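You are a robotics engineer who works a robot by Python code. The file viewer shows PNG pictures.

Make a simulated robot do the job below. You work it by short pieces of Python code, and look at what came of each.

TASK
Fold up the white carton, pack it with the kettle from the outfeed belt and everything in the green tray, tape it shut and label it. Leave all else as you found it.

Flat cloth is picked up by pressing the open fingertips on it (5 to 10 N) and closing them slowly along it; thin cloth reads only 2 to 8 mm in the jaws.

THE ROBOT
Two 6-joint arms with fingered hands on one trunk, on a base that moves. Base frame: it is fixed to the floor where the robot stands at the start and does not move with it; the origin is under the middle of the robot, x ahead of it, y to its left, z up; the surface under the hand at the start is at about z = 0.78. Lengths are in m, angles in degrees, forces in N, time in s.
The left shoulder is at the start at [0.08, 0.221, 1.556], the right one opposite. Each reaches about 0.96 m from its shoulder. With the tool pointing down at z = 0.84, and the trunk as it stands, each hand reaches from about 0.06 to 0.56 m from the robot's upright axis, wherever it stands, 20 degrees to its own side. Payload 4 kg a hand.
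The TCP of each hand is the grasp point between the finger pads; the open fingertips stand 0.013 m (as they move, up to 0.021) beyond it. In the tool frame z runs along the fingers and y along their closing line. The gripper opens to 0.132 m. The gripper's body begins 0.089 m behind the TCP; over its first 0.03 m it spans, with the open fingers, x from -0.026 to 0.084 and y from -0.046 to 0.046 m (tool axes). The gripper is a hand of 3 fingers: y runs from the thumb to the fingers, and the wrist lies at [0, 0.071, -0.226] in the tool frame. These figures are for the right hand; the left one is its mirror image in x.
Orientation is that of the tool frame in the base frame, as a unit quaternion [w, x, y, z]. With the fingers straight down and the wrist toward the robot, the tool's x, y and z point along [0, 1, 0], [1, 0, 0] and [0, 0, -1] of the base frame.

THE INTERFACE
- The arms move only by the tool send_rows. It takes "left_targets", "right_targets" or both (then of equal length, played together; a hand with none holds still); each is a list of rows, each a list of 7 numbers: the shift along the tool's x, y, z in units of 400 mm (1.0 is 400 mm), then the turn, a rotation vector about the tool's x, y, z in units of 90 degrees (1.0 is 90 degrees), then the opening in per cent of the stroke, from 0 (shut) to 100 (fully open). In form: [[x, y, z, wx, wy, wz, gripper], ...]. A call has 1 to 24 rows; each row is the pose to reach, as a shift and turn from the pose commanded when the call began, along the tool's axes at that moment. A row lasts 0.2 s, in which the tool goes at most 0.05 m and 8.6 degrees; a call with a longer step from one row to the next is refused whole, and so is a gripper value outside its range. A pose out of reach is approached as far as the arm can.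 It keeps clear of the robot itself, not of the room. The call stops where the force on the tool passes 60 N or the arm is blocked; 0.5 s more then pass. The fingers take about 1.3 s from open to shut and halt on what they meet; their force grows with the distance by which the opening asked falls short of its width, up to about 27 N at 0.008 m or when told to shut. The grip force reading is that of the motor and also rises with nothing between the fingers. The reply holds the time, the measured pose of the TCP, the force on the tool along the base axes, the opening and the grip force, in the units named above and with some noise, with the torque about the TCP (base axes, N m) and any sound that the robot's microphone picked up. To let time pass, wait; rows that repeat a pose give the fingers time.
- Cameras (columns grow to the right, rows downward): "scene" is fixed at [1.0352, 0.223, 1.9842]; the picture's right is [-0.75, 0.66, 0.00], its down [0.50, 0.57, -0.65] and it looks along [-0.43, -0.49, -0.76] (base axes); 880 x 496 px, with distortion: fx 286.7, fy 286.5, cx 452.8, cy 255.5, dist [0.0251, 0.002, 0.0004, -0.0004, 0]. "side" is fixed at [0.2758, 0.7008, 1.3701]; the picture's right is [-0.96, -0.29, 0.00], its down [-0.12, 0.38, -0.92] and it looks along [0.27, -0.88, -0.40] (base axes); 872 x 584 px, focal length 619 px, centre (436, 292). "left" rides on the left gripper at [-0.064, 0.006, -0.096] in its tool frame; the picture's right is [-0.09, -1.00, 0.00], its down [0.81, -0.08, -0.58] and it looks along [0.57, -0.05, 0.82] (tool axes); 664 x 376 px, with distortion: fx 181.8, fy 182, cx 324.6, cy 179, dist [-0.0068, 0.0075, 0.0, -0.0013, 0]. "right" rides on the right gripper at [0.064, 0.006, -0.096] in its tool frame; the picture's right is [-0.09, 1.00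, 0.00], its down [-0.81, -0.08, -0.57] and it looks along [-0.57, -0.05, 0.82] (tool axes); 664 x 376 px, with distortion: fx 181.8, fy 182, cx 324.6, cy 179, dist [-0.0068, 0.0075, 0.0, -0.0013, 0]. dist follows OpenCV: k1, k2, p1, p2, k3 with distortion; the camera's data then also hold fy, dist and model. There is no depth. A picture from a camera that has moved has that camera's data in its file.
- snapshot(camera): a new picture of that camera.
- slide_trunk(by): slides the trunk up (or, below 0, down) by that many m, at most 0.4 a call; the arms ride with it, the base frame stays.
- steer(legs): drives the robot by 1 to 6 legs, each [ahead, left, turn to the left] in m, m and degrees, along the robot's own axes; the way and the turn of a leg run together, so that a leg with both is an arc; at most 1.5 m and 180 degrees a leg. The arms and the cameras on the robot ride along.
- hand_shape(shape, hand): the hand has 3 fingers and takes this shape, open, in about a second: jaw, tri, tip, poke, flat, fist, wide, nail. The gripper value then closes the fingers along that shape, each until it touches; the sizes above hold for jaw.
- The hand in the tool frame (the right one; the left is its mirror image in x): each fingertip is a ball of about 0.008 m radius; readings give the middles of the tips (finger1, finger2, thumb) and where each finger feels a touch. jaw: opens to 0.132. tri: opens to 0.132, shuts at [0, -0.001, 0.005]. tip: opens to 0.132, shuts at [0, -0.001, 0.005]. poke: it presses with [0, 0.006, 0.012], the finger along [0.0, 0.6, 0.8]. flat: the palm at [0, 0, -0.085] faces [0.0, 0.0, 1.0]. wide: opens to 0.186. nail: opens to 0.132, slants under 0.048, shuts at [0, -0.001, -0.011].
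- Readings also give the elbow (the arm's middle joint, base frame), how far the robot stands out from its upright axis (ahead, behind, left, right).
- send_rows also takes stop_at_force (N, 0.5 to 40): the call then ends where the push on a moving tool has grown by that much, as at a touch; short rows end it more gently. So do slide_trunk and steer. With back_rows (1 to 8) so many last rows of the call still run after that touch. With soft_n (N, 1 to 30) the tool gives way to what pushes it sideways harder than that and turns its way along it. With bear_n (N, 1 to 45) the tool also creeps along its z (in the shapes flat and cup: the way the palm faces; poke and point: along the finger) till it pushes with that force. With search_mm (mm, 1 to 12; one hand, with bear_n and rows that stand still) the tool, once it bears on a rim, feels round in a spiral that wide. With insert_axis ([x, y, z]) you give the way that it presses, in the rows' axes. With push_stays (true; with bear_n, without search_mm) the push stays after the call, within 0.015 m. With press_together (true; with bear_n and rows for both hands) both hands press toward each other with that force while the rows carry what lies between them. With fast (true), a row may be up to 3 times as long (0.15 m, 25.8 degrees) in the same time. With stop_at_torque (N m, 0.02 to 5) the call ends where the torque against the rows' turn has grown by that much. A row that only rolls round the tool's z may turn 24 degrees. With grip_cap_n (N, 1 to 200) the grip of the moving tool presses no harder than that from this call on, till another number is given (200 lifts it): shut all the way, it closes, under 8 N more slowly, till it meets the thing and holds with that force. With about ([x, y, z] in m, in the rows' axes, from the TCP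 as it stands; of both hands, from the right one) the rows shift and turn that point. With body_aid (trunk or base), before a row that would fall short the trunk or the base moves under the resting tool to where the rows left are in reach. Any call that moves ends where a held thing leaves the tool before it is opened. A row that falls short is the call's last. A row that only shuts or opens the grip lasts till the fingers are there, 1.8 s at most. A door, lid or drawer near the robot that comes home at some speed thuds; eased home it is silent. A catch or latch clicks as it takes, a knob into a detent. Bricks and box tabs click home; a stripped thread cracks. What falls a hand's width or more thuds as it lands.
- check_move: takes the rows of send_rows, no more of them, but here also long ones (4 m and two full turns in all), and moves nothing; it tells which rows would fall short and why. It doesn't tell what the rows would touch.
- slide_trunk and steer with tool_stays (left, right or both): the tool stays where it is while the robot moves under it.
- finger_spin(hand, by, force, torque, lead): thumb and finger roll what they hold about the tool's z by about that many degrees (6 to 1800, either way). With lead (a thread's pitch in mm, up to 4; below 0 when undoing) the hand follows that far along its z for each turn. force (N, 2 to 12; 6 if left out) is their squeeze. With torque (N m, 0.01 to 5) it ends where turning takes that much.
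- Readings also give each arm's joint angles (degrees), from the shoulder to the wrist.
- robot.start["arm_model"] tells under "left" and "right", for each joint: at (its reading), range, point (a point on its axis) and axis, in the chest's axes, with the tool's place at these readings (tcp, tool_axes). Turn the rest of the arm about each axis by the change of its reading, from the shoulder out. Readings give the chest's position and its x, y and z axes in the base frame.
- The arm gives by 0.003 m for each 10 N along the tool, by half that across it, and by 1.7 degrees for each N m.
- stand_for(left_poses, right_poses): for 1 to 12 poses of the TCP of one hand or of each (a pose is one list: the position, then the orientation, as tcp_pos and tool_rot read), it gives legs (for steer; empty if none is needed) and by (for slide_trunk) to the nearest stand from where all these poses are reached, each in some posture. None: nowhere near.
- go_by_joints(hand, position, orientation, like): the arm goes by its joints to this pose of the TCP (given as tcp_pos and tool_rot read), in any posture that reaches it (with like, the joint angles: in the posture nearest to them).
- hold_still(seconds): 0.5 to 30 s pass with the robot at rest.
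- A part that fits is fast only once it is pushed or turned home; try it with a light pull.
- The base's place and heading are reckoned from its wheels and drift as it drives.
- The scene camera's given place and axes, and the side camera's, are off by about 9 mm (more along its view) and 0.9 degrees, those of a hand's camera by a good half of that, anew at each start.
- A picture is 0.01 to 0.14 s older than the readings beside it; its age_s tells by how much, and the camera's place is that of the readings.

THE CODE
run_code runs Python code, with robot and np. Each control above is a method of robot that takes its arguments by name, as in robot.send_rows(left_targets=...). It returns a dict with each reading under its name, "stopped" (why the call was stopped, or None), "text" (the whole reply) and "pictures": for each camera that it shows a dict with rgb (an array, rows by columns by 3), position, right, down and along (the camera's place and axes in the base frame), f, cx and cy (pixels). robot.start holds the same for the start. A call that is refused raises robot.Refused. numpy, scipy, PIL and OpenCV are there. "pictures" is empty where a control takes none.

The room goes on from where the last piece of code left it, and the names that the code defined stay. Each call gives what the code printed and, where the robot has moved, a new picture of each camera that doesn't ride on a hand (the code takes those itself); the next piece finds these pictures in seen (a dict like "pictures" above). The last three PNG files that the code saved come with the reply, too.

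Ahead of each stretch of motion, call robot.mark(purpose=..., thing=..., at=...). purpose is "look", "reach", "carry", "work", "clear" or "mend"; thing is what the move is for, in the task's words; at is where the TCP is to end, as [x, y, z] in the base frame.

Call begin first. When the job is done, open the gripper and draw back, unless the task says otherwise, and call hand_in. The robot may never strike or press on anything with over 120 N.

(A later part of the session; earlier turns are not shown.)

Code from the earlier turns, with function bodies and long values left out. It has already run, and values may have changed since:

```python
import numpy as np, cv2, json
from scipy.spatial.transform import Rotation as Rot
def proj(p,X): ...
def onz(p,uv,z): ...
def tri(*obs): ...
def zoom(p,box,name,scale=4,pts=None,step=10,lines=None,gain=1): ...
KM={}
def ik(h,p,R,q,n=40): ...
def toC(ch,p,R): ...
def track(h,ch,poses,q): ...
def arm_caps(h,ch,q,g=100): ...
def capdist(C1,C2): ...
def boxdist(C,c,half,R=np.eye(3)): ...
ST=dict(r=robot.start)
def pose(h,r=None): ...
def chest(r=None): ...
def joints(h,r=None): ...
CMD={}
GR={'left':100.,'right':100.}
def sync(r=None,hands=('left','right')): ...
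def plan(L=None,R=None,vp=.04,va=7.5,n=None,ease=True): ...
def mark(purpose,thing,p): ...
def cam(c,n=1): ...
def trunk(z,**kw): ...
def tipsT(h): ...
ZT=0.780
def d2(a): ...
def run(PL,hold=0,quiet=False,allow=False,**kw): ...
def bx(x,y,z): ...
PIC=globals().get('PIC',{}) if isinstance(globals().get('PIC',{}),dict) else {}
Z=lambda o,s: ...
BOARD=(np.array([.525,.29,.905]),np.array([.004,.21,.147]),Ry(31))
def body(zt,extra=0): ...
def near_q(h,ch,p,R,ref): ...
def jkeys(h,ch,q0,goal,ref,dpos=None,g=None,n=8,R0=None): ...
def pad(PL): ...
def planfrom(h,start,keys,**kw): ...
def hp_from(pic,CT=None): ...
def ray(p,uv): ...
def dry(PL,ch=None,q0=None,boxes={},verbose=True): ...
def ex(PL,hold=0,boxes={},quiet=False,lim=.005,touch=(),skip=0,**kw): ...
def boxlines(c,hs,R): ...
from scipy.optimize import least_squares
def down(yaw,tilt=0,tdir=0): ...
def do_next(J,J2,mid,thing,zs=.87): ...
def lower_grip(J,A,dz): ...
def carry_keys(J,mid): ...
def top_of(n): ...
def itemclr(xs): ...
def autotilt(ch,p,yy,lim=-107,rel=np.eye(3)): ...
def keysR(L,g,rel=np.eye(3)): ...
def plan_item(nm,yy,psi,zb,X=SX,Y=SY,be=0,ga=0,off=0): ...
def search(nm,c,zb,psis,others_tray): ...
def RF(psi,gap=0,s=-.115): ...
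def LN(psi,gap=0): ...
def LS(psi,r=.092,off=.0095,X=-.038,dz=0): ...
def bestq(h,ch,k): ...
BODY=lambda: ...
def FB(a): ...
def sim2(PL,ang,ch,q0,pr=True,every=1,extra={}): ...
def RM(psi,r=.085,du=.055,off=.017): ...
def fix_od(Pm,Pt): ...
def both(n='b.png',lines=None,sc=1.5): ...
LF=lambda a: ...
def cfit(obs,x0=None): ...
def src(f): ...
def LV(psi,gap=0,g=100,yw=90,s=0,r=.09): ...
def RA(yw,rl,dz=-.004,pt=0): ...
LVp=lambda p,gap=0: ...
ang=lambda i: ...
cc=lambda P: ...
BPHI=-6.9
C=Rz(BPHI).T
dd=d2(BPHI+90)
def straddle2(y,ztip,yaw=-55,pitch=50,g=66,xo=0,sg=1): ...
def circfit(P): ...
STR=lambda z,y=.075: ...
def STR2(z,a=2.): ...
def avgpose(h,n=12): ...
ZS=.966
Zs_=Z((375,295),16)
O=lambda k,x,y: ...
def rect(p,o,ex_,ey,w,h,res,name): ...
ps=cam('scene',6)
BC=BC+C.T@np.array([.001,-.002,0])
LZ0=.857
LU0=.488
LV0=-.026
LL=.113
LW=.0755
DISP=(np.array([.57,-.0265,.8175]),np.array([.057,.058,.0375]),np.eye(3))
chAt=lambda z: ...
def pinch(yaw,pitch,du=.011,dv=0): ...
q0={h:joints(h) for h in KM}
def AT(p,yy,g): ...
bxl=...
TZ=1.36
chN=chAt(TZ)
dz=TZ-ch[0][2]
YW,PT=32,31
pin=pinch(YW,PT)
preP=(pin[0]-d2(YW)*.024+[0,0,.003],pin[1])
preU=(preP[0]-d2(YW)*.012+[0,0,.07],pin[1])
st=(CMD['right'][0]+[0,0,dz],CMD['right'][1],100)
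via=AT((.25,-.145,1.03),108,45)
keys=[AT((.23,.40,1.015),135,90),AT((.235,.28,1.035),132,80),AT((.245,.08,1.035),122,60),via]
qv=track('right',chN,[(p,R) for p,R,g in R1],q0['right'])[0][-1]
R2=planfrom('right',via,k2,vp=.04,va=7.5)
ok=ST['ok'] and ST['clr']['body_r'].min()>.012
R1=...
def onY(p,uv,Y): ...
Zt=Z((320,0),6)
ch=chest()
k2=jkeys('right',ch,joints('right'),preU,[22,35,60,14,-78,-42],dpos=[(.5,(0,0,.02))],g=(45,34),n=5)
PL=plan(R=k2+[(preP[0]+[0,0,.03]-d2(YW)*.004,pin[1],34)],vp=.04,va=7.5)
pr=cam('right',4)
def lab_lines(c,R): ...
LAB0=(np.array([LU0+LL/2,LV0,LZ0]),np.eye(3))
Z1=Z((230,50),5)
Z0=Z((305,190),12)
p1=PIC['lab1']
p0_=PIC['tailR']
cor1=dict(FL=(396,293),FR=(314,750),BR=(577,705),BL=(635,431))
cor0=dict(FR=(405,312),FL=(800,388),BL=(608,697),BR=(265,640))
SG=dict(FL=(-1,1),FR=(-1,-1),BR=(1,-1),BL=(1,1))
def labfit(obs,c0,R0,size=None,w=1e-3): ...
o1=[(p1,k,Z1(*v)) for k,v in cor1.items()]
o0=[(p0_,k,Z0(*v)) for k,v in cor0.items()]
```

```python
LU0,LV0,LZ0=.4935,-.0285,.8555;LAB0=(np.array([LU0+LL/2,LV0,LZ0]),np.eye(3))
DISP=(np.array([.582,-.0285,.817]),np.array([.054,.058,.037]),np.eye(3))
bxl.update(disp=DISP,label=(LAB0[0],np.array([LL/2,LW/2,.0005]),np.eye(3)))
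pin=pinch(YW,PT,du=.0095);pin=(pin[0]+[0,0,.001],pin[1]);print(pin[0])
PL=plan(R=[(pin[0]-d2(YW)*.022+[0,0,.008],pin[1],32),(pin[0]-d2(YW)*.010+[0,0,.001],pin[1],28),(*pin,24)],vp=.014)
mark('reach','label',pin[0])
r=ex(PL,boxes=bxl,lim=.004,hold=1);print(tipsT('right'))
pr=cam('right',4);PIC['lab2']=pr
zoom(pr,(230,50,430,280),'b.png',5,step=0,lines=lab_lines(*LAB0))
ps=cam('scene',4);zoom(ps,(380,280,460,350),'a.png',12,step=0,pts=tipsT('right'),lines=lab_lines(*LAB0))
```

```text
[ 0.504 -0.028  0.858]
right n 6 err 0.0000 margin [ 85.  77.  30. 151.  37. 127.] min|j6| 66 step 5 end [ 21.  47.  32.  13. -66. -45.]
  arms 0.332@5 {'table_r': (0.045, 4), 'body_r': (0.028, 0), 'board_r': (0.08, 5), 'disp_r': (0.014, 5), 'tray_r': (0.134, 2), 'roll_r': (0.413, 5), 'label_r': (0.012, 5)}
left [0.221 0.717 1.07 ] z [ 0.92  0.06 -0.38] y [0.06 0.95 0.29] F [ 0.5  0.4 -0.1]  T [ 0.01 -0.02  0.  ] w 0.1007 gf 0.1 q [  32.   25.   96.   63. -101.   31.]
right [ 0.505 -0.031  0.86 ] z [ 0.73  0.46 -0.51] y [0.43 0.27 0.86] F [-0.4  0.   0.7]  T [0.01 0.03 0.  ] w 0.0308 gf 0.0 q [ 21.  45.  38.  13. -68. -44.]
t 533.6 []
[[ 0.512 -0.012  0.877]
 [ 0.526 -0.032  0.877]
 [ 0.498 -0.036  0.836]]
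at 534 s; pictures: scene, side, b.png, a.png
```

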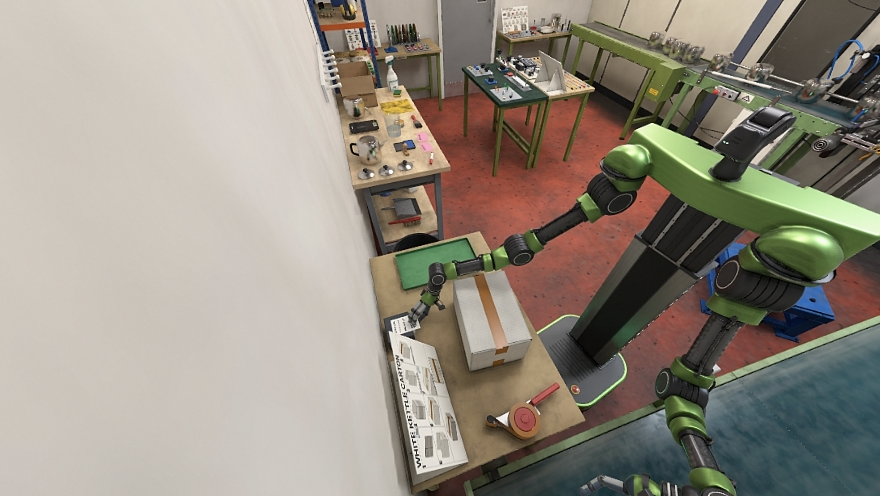

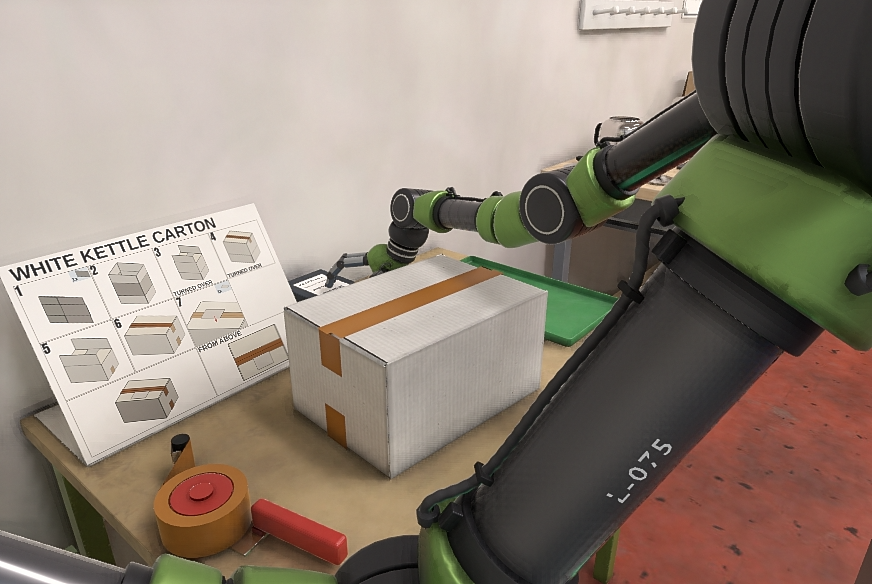

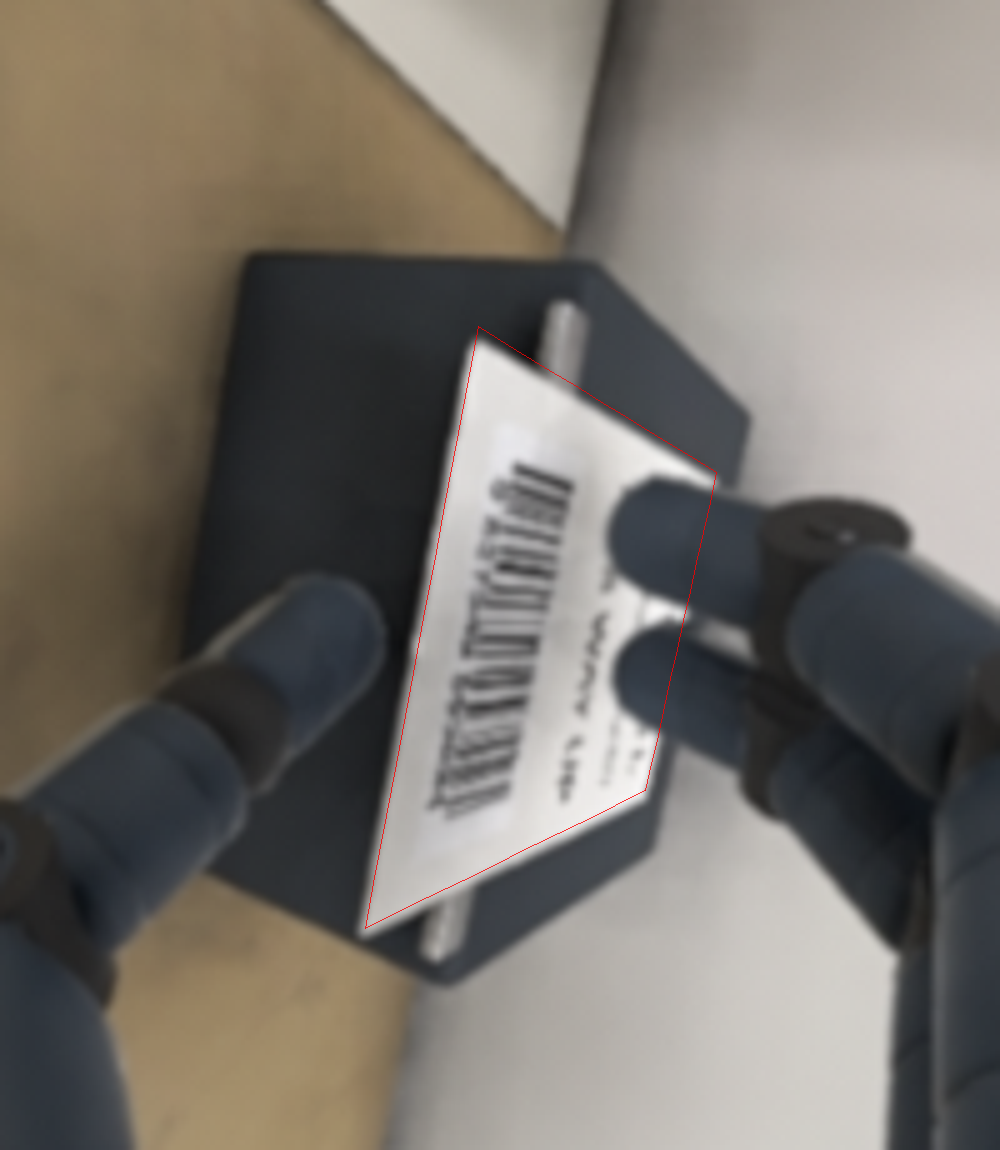

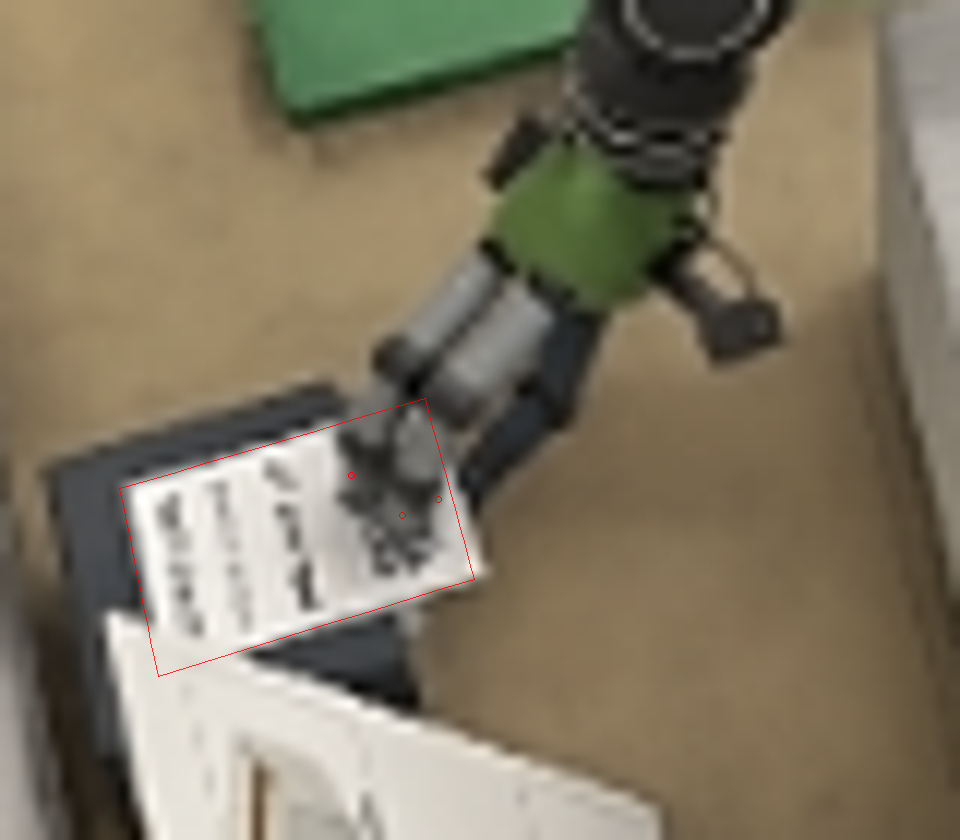

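```python
p,R=CMD['right'];p=p+[0,0,-.001]
mark('work','label',p)
r=run({'right':[(p,R,14),(p,R,0),(p,R,0)]},grip_cap_n=12);print(tipsT('right'),r['right_fingertips'])
pr=cam('right',4);PIC['lab3']=pr
zoom(pr,(230,50,430,280),'b.png',5,step=0,lines=lab_lines(*LAB0))
ps=cam('scene',4);zoom(ps,(380,280,460,350),'a.png',12,step=0,lines=lab_lines(*LAB0))
```

```text
left [0.22  0.717 1.07 ] z [ 0.92  0.06 -0.38] y [0.06 0.95 0.29] F [-0.7 -0.4 -0.8] Fm [0.2  0.03 0.18] T [ 0.01  0.03 -0.05] w 0.1007 gf 0.0 q [  32.   25.   96.   63. -100.   31.]
right [ 0.505 -0.028  0.859] z [ 0.73  0.46 -0.51] y [0.43 0.28 0.86] F [0.7 1.4 0.1] Fm [0.09 0.06 0.59] T [ 0.01 -0.09  0.  ] w 0.0006 gf 12.4 q [ 21.  45.  37.  14. -68. -45.]
t 535.5 ['right_touch: [[0.0105, 0.0026, 0.0083], [-0.0122, 0.0041, 0.0078], [0.0002, -0.0027, 0.0]]']
[[ 0.505 -0.014  0.861]
 [ 0.518 -0.034  0.864]
 [ 0.504 -0.029  0.85 ]] [[0.0118, 0.006, 0.0052], [-0.0118, 0.0091, 0.0047], [-0.0004, -0.0083, 0.0037]]
at 535 s; pictures: scene, side, b.png, a.png
```

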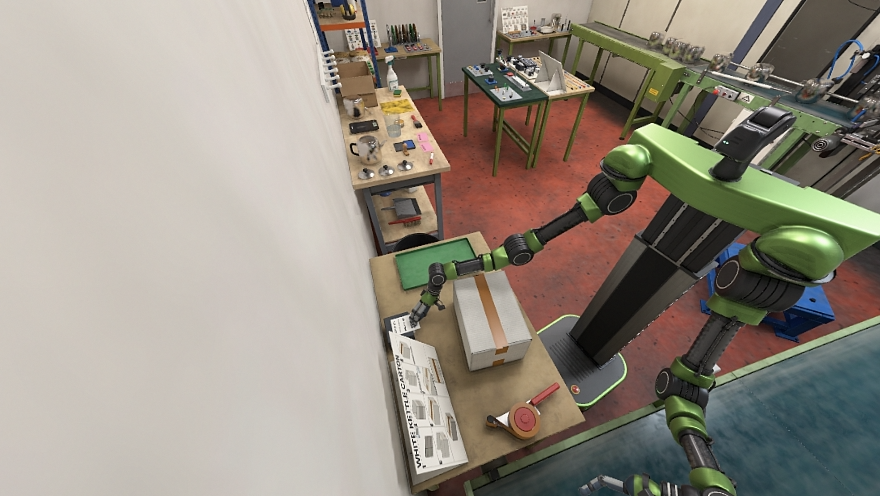

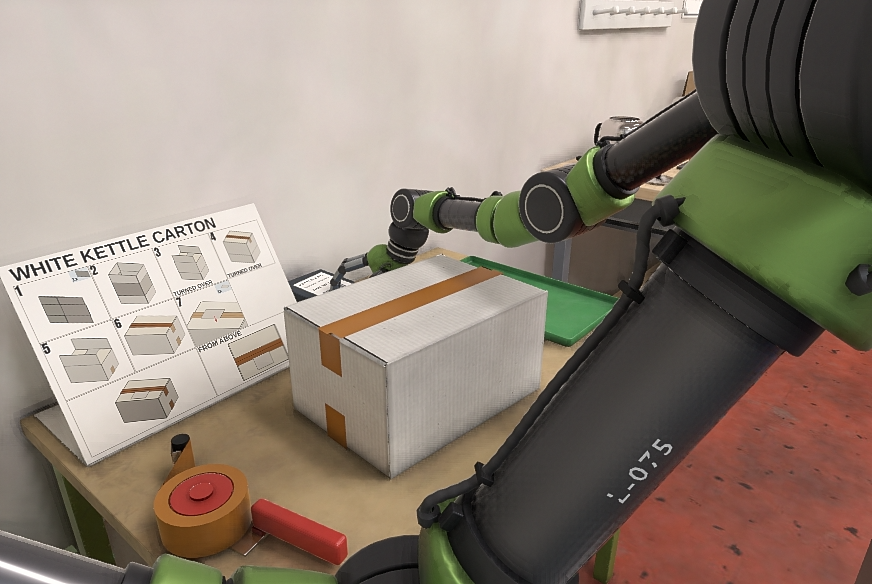

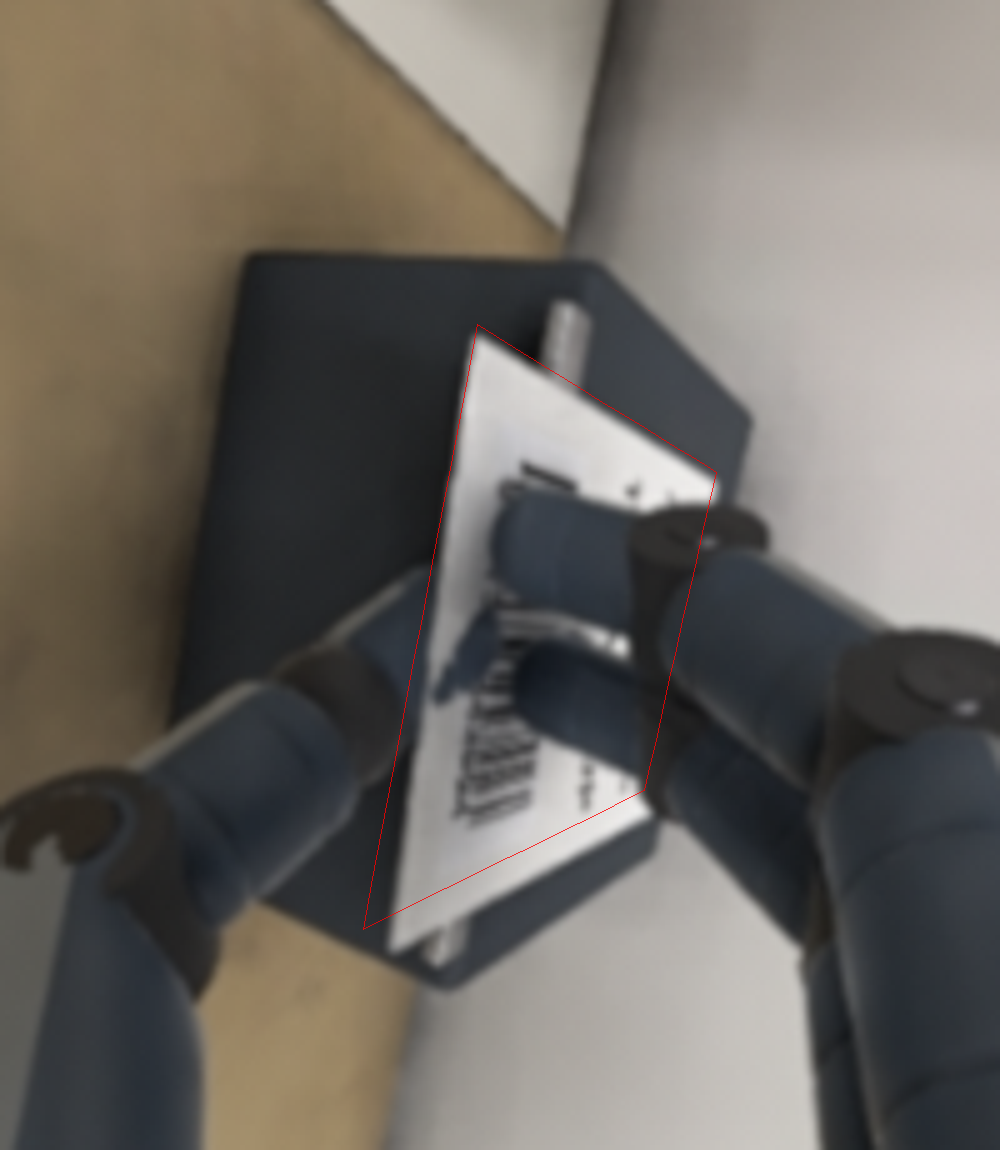

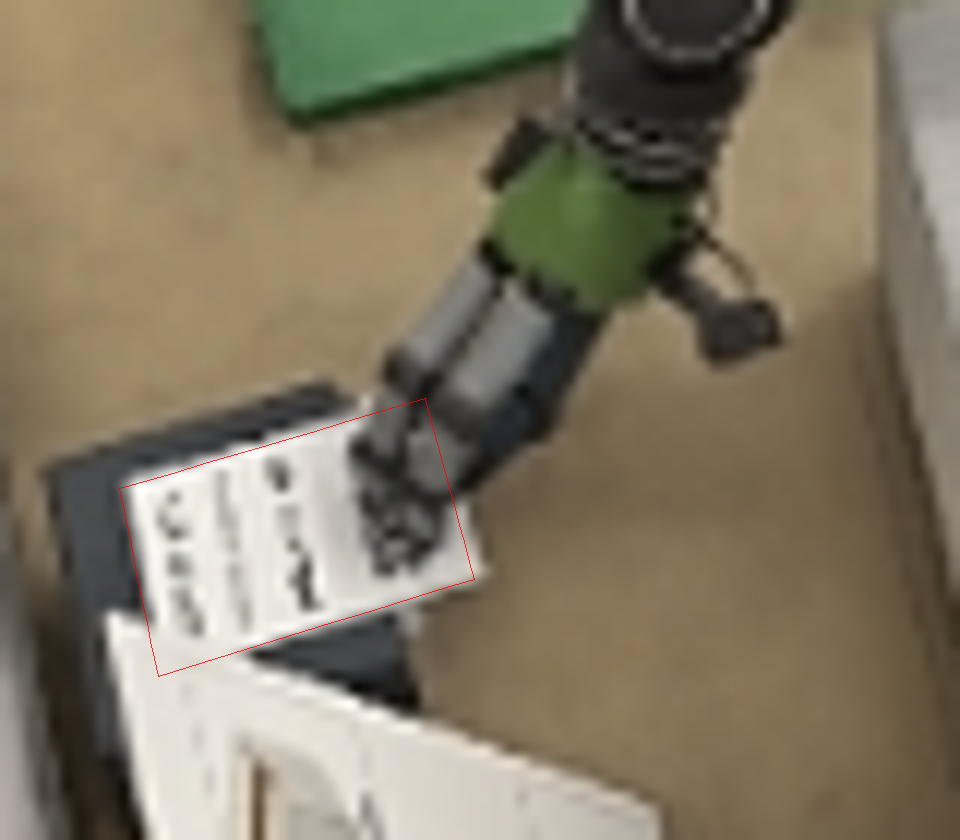

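```python
p,R=CMD['right']
mark('carry','label',p+[-.01,0,.06])
PL={'right':[(p+np.array(d),R,0) for d in((0,0,.003),(-.001,0,.007),(-.003,-.001,.012),(-.005,-.002,.019))]}
r=ex(PL,boxes=dict(body=body(ZS)),stop_at_force=7)
pr=cam('right',4);PIC['lab4']=pr
zoom(pr,(230,50,430,280),'b.png',5,step=0,lines=lab_lines(*LAB0))
ps=cam('scene',4);zoom(ps,(380,280,460,350),'a.png',12,step=0,lines=lab_lines(*LAB0))
pd=cam('side',4);zoom(pd,(280,230,400,320),'c.png',9,step=0)
```

```text
right n 4 err 0.0002 margin [ 86.  78.  33. 151.  43. 128.] min|j6| 67 step 3 end [ 21.  43.  43.  13. -72. -43.]
  arms 0.332@0 {'table_r': (0.052, 0), 'body_r': (0.037, 0)}
left [0.22  0.716 1.07 ] z [ 0.92  0.06 -0.38] y [0.06 0.95 0.29] F [-0.1 -0.3 -0.1]  T [-0.01 -0.04 -0.01] w 0.1007 gf 0.0 q [  32.   25.   96.   63. -101.   31.]
right [ 0.499 -0.031  0.878] z [ 0.73  0.46 -0.51] y [0.43 0.28 0.86] F [-0.  -0.5  0.1]  T [ 0.01 -0.04  0.  ] w 0.0006 gf 11.9 q [ 22.  42.  46.  13. -73. -44.]
t 536.9 ['right_touch: [[0.011, 0.0006, 0.006], [-0.0117, 0.0025, 0.0056], [0.0003, 0.0, 0.001]]']
at 537 s; pictures: scene, side, b.png, a.png, c.png
```

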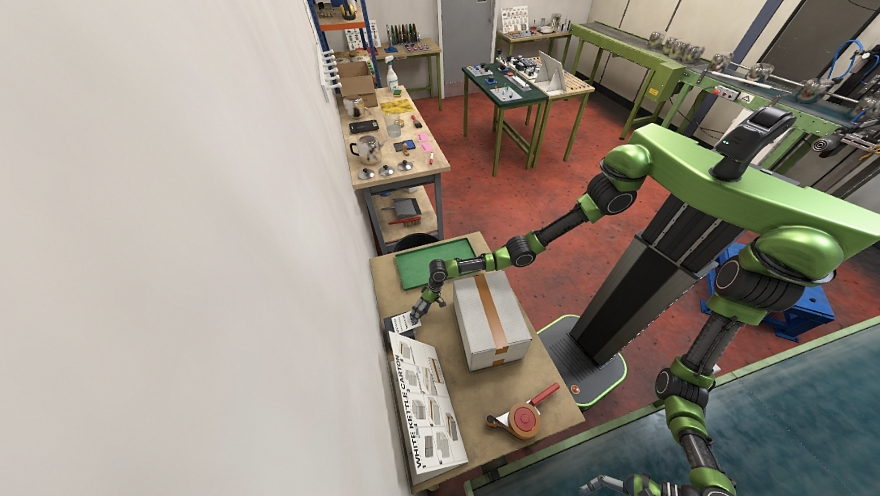

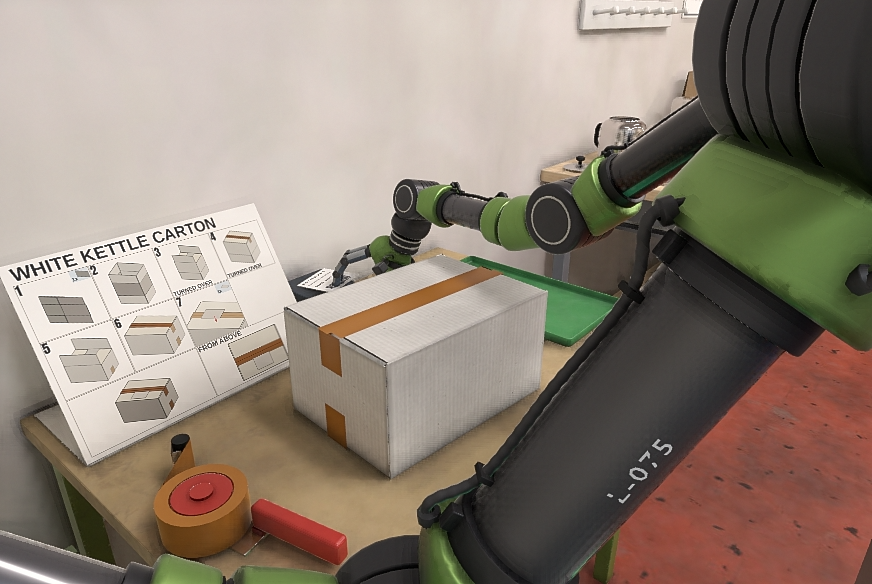

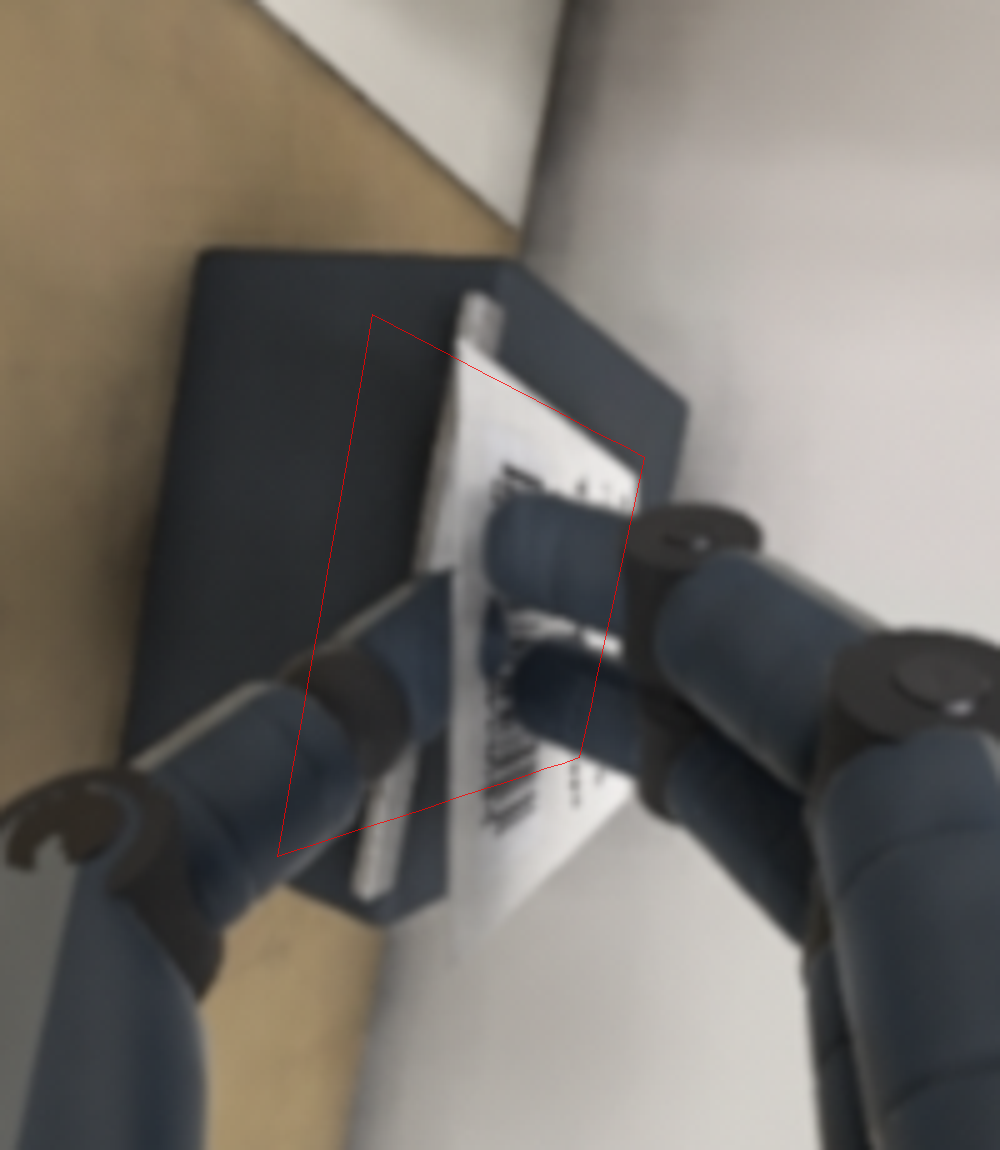

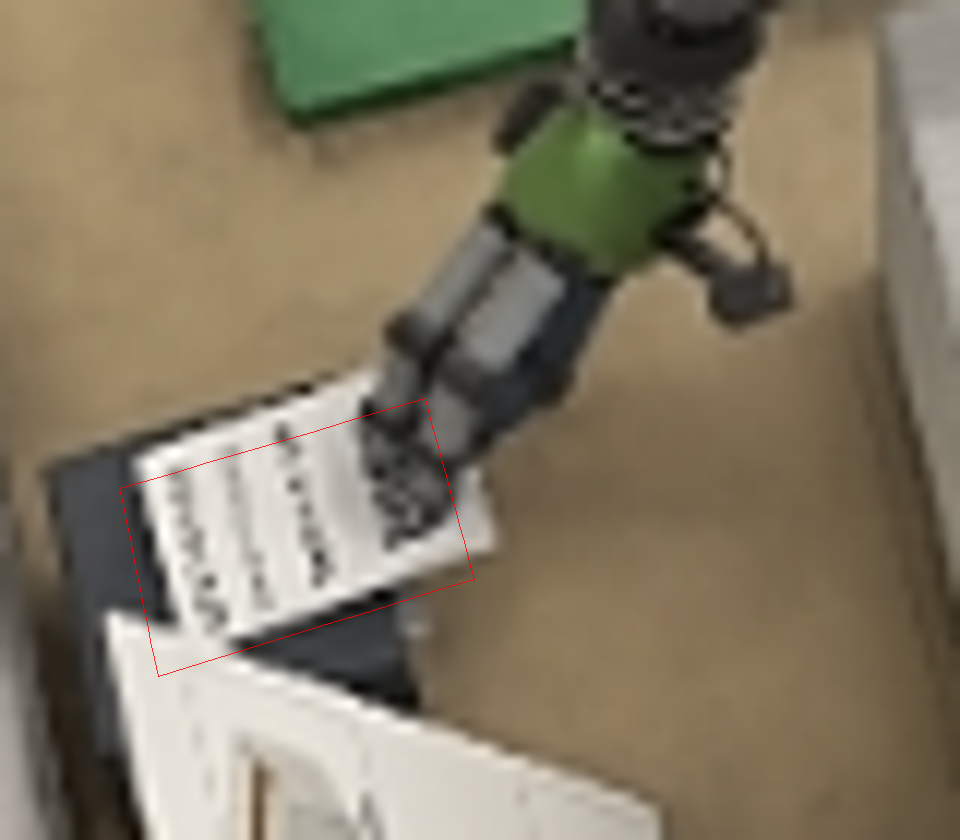

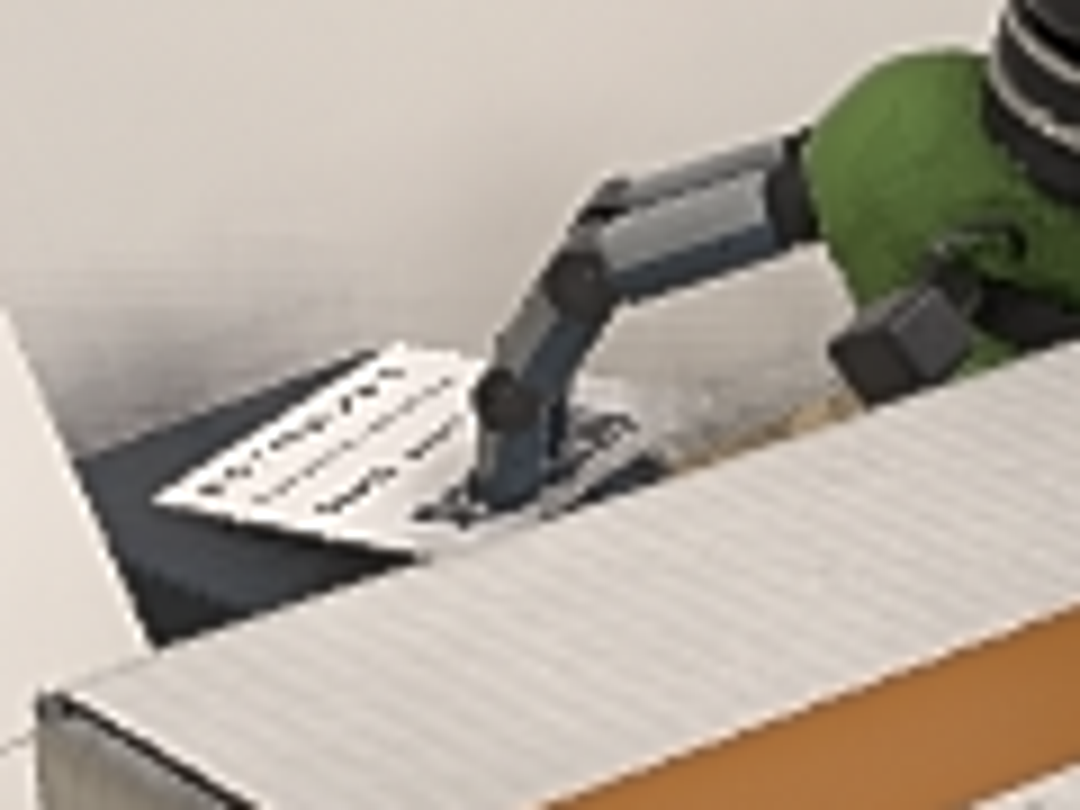

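```python
mark('carry','label',CMD['right'][0]+[0,0,.21])
r=trunk(1.57)
pr=cam('right',4);PIC['lab5']=pr;ps=cam('scene',6);pd=cam('side',4);PIC['lab5s']=ps;PIC['lab5d']=pd
zoom(pr,(230,50,430,280),'b.png',5,step=0,gain=1.2)
uv=proj(ps,pose('right')[0]).round().astype(int);oS=(uv[0]-45,uv[1]-35);zoom(ps,(oS[0],oS[1],oS[0]+80,oS[1]+70),'a.png',12,step=0)
uv=proj(pd,pose('right')[0]).round().astype(int);oD=(uv[0]-70,uv[1]-45);zoom(pd,(oD[0],oD[1],oD[0]+120,oD[1]+100),'c.png',9,step=0);print(oS,oD)
```

```text
left [0.222 0.717 1.278] z [ 0.92  0.06 -0.38] y [0.06 0.95 0.29] F [1.  0.8 0. ]  T [-0.01 -0.01  0.  ] w 0.1007 gf 0.1 q [  32.   25.   96.   63. -101.   31.]
right [ 0.499 -0.032  1.087] z [ 0.73  0.46 -0.51] y [0.43 0.27 0.86] F [ 0.3 -0.3  0.1]  T [-0.02  0.   -0.01] w 0.0007 gf 12.2 q [ 22.  42.  46.  13. -73. -44.]
t 540.1 ['right_touch: [[0.0101, 0.0001, 0.0035], [-0.0125, 0.0019, 0.004], [-0.0002, -0.0001, 0.0027]]']
chest [-0.37   0.184  1.57 ]
(np.int64(364), np.int64(256)) (np.int64(264), np.int64(132))
at 540 s; pictures: scene, side, b.png, a.png, c.png
```

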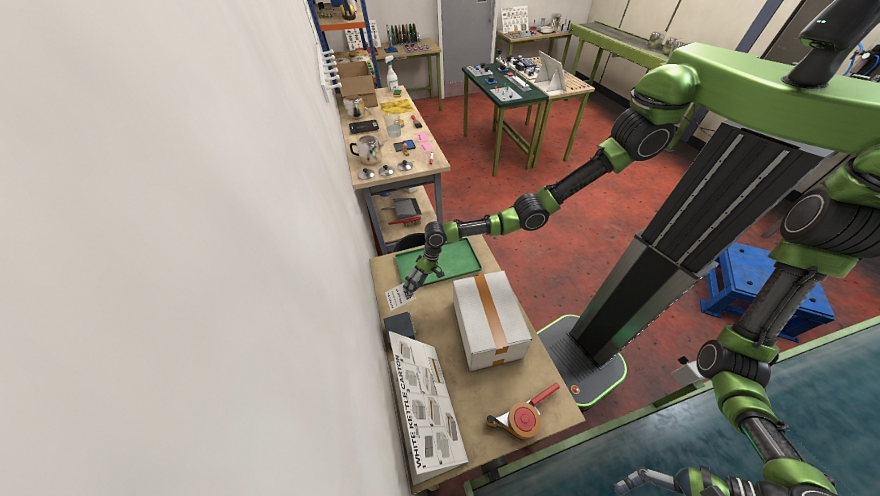

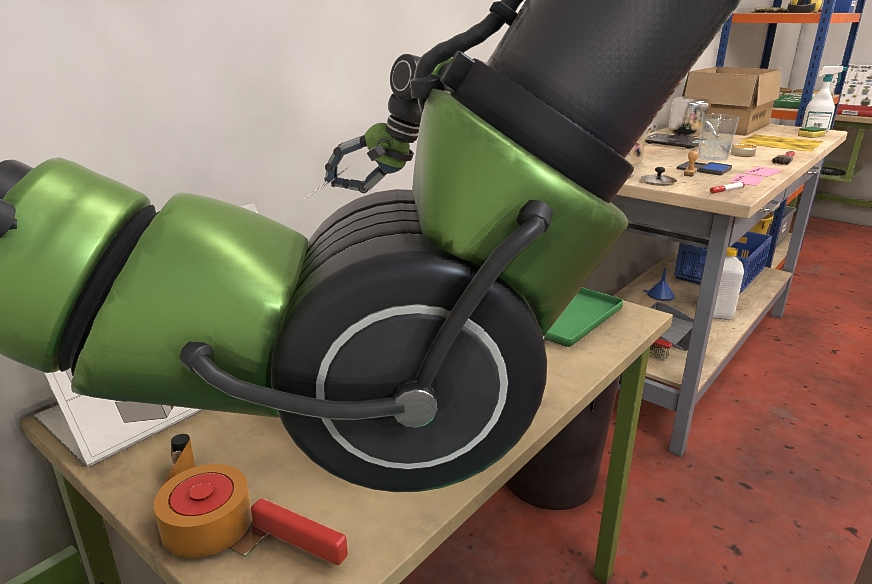

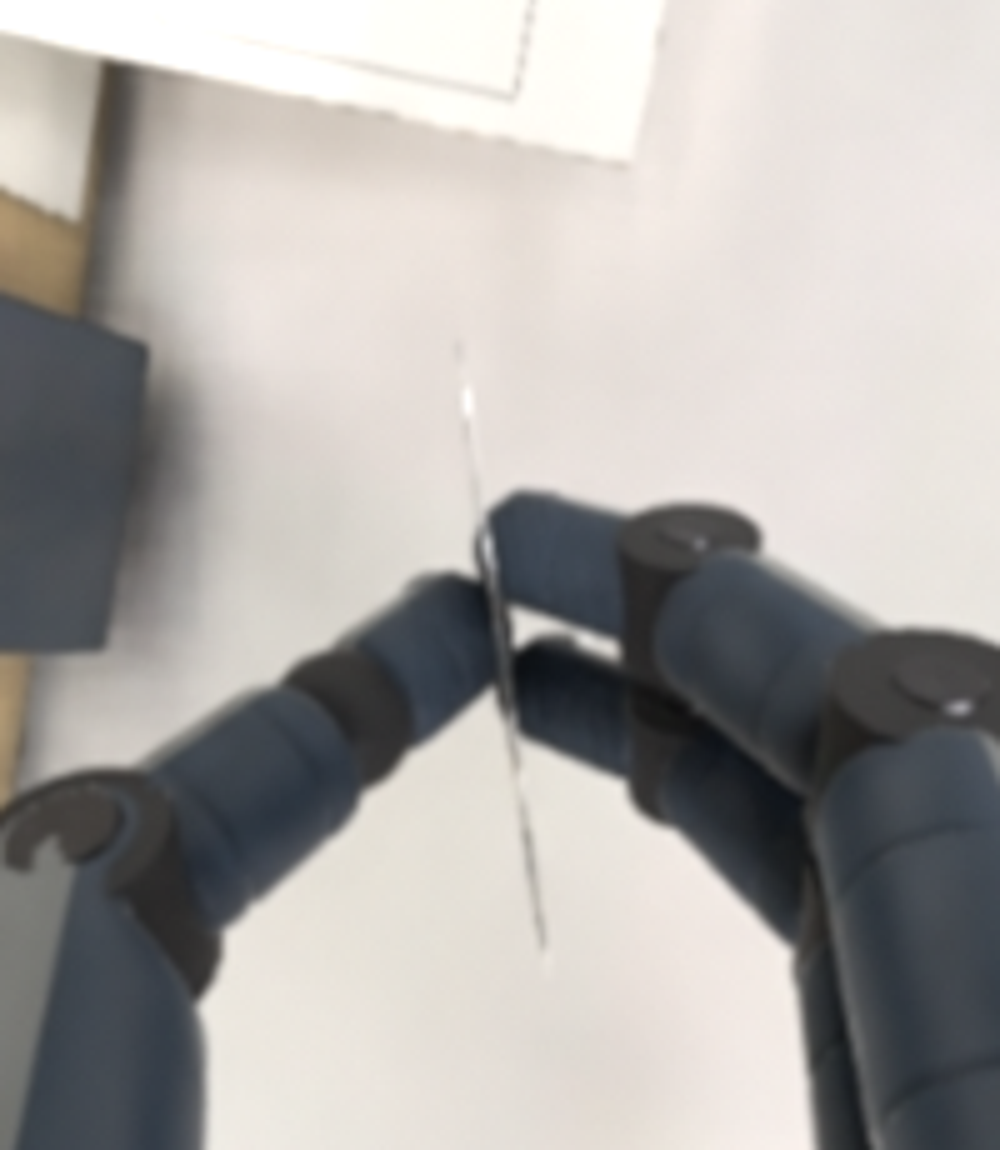

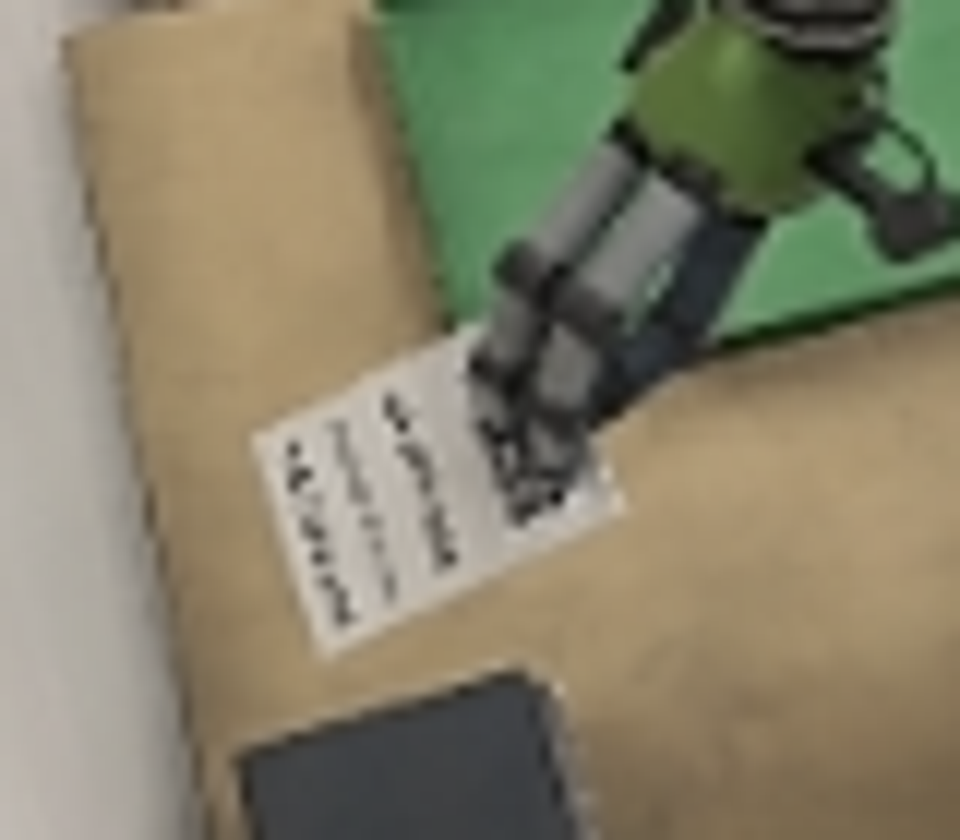

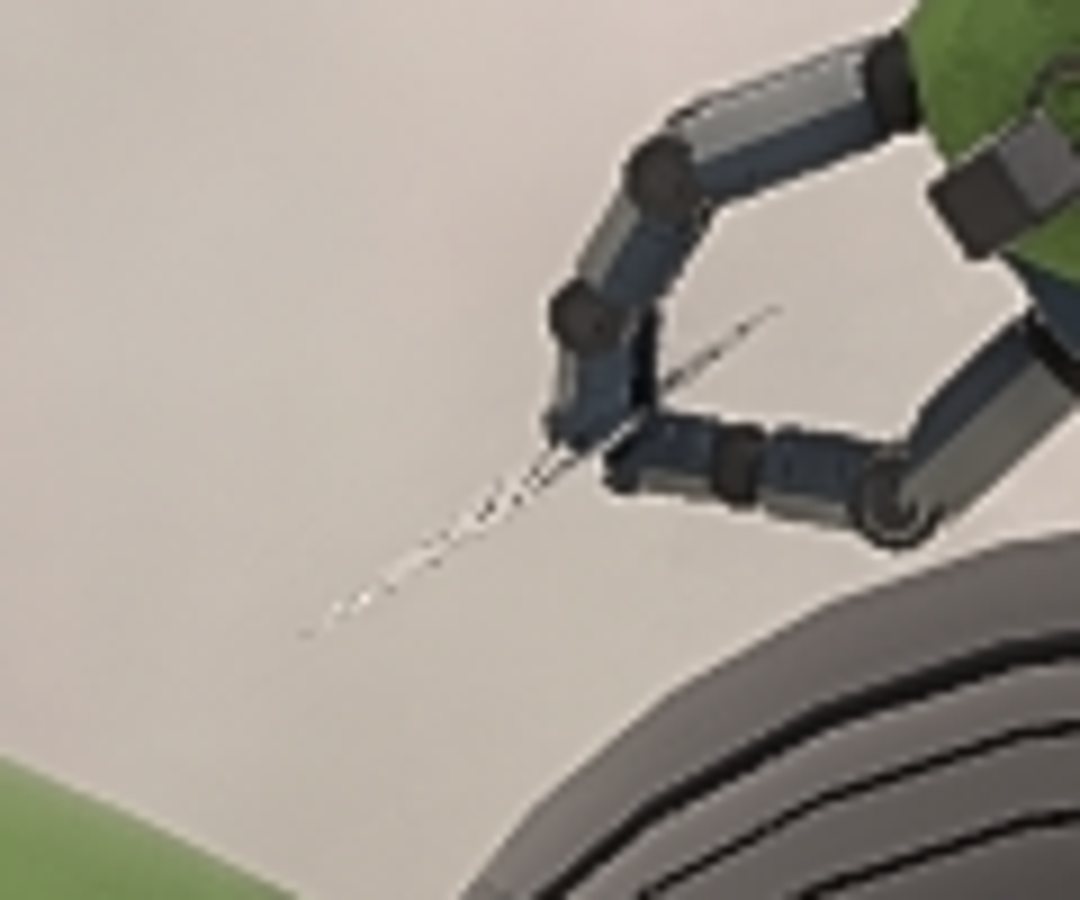

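```python
Zs5=Z(oS,12);Zd5=Z(oD,9);hp=hp_from(pr)
def lc(c,R,k): return c+R@np.array([SG[k][0]*LL/2,SG[k][1]*LW/2,0])
a_=np.radians(32);Rl0=np.array([[-np.sin(a_),0,np.cos(a_)],[np.cos(a_),0,np.sin(a_)],[0,1,0]]).T;print('det',np.linalg.det(Rl0));cl0=np.array([0,0,.003])+Rl0[:,0]*(LL/2-.011)
TT=np.array(ST['r']['right_touch'])
def res(x):
    Rl=Rot.from_rotvec(np.radians(x[3:6])).as_matrix()@Rl0;cl=cl0+x[:3]/1000;c,R=hp[0]+hp[1]@cl,hp[1]@Rl;o=[]
    for k,uv in(('FL',(458,340)),('FR',(548,970))): o+=list(proj(pr,lc(c,R,k))-np.array(Z1(*uv)))
    for k,uv in(('BR',(252,437)),('BL',(325,660)),('FL',(630,510))): o+=list(2*(proj(ps,lc(c,R,k))+x[6:8]-np.array(Zs5(*uv))))
    for k,uv in(('BL',(298,637)),('FR',(783,306))): o+=list(proj(pd,lc(c,R,k))+x[8:10]-np.array(Zd5(*uv)))
    return np.r_[o,(TT-cl)@Rl[:,2]*500,x[6:]*.3,x[:3]*.1]
s=least_squares(res,np.zeros(10));print(s.x.round(1),s.fun.round(1))
RLT=Rot.from_rotvec(np.radians(s.x[3:6])).as_matrix()@Rl0;CLT=cl0+s.x[:3]/1000;print(CLT.round(4),RLT.round(3),'pinch in label frame',(RLT.T@(TT.mean(0)-CLT)).round(4))
XL=-.0625;ZF=.967
def LABP(al,dz=0,y=0,x=XL):
    "label with its far edge on the flap, tilted by al about that edge"
    a=np.radians(al);R=C.T@np.array([[0,np.cos(a),-np.sin(a)],[-1,0,0],[0,np.sin(a),np.cos(a)]]).T
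    return bx(x,y+LL/2,ZF+dz)-R[:,0]*LL/2,R
def HL(c,R,g=0): Rh=R@RLT.T;return (c-Rh@CLT,Rh,g)
ch=chest()
for al in(18,22,26,30,34,38):
    k=HL(*LABP(al));q,er=ik('right',*toC(ch,k[0],k[1]),np.radians([21,13,78,7,-100,-120]))
    print(al,cc(k[0]),(C@k[1][:,2]).round(2),np.degrees(q).round(0),round(er,4),[round(boxdist(arm_caps('right',ch,q,g),*body(ZF)),4) for g in(0,8,15)])
```

```text
det 1.0
[-1.6  1.5 -4.7  3.8 -1.2 -1.9  1.5 -0.2  1.4  2.1] [-0.6  0.1 -0.5  0.1  0.4  0.1  0.1 -0.2 -0.6  0.1 -0.3  0.4  0.2 -0.6 -1.2 -0.7 -1.5  0.4 -0.1  0.4  0.6 -0.2  0.1 -0.5]
[-0.026  0.002  0.037] [[-0.549  0.835  0.032]
 [-0.038 -0.063  0.997]
 [ 0.835  0.546  0.066]] pinch in label frame [-0.042  0.003 -0.002]
18 [-0.064 -0.041  0.995] [-0.55  0.81 -0.2 ] [  27.   25.   47.   23. -105. -126.] 0.0 [-0.0172, -0.0187, -0.02]
22 [-0.064 -0.039  1.002] [-0.55  0.8  -0.25] [  26.   24.   53.   21. -108. -122.] 0.0 [-0.0074, -0.0088, -0.01]
26 [-0.064 -0.036  1.009] [-0.55  0.78 -0.31] [  24.   22.   58.   18. -110. -119.] 0.0 [0.0024, 0.0012, 0.0001]
30 [-0.064 -0.033  1.015] [-0.55  0.76 -0.36] [  23.   21.   63.   16. -112. -116.] 0.0 [0.0122, 0.0111, 0.0101]
34 [-0.064 -0.029  1.021] [-0.55  0.73 -0.41] [  21.   20.   66.   13. -115. -113.] 0.0001 [0.022, 0.021, 0.0201]
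38 [-0.064 -0.025  1.027] [-0.55  0.7  -0.46] [  20.   20.   69.   10. -115. -110.] 0.0084 [0.0283, 0.0274, 0.0266]
at 540 s; pictures: none, as the robot has not moved
```

```python
chH=chAt(1.585);chH=(np.r_[chest()[0][:2],1.585],chest()[1]);dz=1.585-chest()[0][2]
AL=27;hovR=HL(*LABP(AL,dz=.018));RLv=down(BPHI+90)
hovL=(bx(XL,.075,1.04),RLv,3)
q0={h:joints(h) for h in KM};qRg=near_q('right',chH,hovR[0],hovR[1],[24,22,58,18,-110,-119]);qLg=near_q('left',chH,hovL[0],hovL[1],[-35,25,65,35,-80,100]);print(np.degrees(qRg).round(0),np.degrees(qLg).round(0))
def lab_caps(p,R):
    c,Rl=p+R@CLT,R@RLT;P=[lc(c,Rl,k) for k in('FL','FR','BR','BL')];return [(a,b,.001) for a,b in zip(P,P[1:]+P[:1])]
def carry_plan(ch):
    Rk=jkeys('right',ch,joints('right'),hovR[:2],np.degrees(qRg),dpos=[(.3,(0,0,.02)),(.7,(0,0,.02))],n=8,g=(0,0))
    Lk=jkeys('left',ch,joints('left'),hovL[:2],np.degrees(qLg),dpos=[(.4,(0,0,.03)),(.75,(0,0,.04))],n=8,g=(76,3))
    return Rk,Lk
Rk,Lk=carry_plan(chH)
sR=(CMD['right'][0]+[0,0,dz],CMD['right'][1],0);sL=(CMD['left'][0]+[0,0,dz],CMD['left'][1],GR['left'])
PL=pad({'right':planfrom('right',sR,Rk,vp=.035,va=7),'left':planfrom('left',sL,Lk,vp=.045,va=7)})
bxs=dict(body=body(ZS),board=BOARD);dry(PL,ch=chH,q0=q0,boxes=bxs)
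print('label-body',[round(boxdist(lab_caps(p,R),*body(ZF)),3) for p,R,g in PL['right']]);print('label-board',min(boxdist(lab_caps(p,R),*BOARD) for p,R,g in PL['right']));print(ST['clr']['arms'].round(3),np.degrees(ST['Q']['right'][:,4]).round(0))
k=HL(*LABP(AL));kl=(bx(XL,.046,ZF+.023),RLv,3)
print('at the pin',capdist(arm_caps('right',chH,near_q('right',chH,k[0],k[1],np.degrees(qRg)),10),arm_caps('left',chH,near_q('left',chH,kl[0],kl[1],np.degrees(qLg)),3)))
```

```text
[  24.   22.   60.   18. -111. -118.] [-33.  26.  71.  39. -86. 105.]
left n 17 err 0.0000 margin [ 74.  91.  51. 102.  15.  67.] min|j6| 86 step 6 end [-33.  26.  71.  39. -86. 105.]
right n 17 err 0.0002 margin [ 83.  82.  44. 146.   4.  54.] min|j6| 75 step 6 end [  24.   22.   60.   18. -111. -118.]
  arms 0.052@16 {'table_r': (0.211, 13), 'table_l': (0.246, 16), 'body_r': (0.024, 13), 'body_l': (0.059, 16), 'board_r': (0.149, 0), 'board_l': (0.321, 9)}
label-body [0.201, 0.176, 0.149, 0.124, 0.098, 0.069, 0.037, 0.013, 0.011, 0.011, 0.011, 0.012, 0.015, 0.017, 0.017, 0.017, 0.017]
label-board 0.07384565798057781
[0.332 0.332 0.332 0.332 0.332 0.332 0.332 0.332 0.324 0.286 0.249 0.213 0.177 0.139 0.101 0.068 0.052] [ -75.  -79.  -83.  -87.  -90.  -93.  -96.  -99. -102. -105. -107. -109. -110. -111. -111. -111. -111.]
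at the pin 0.004667104774005056
at 540 s; pictures: none, as the robot has not moved
```

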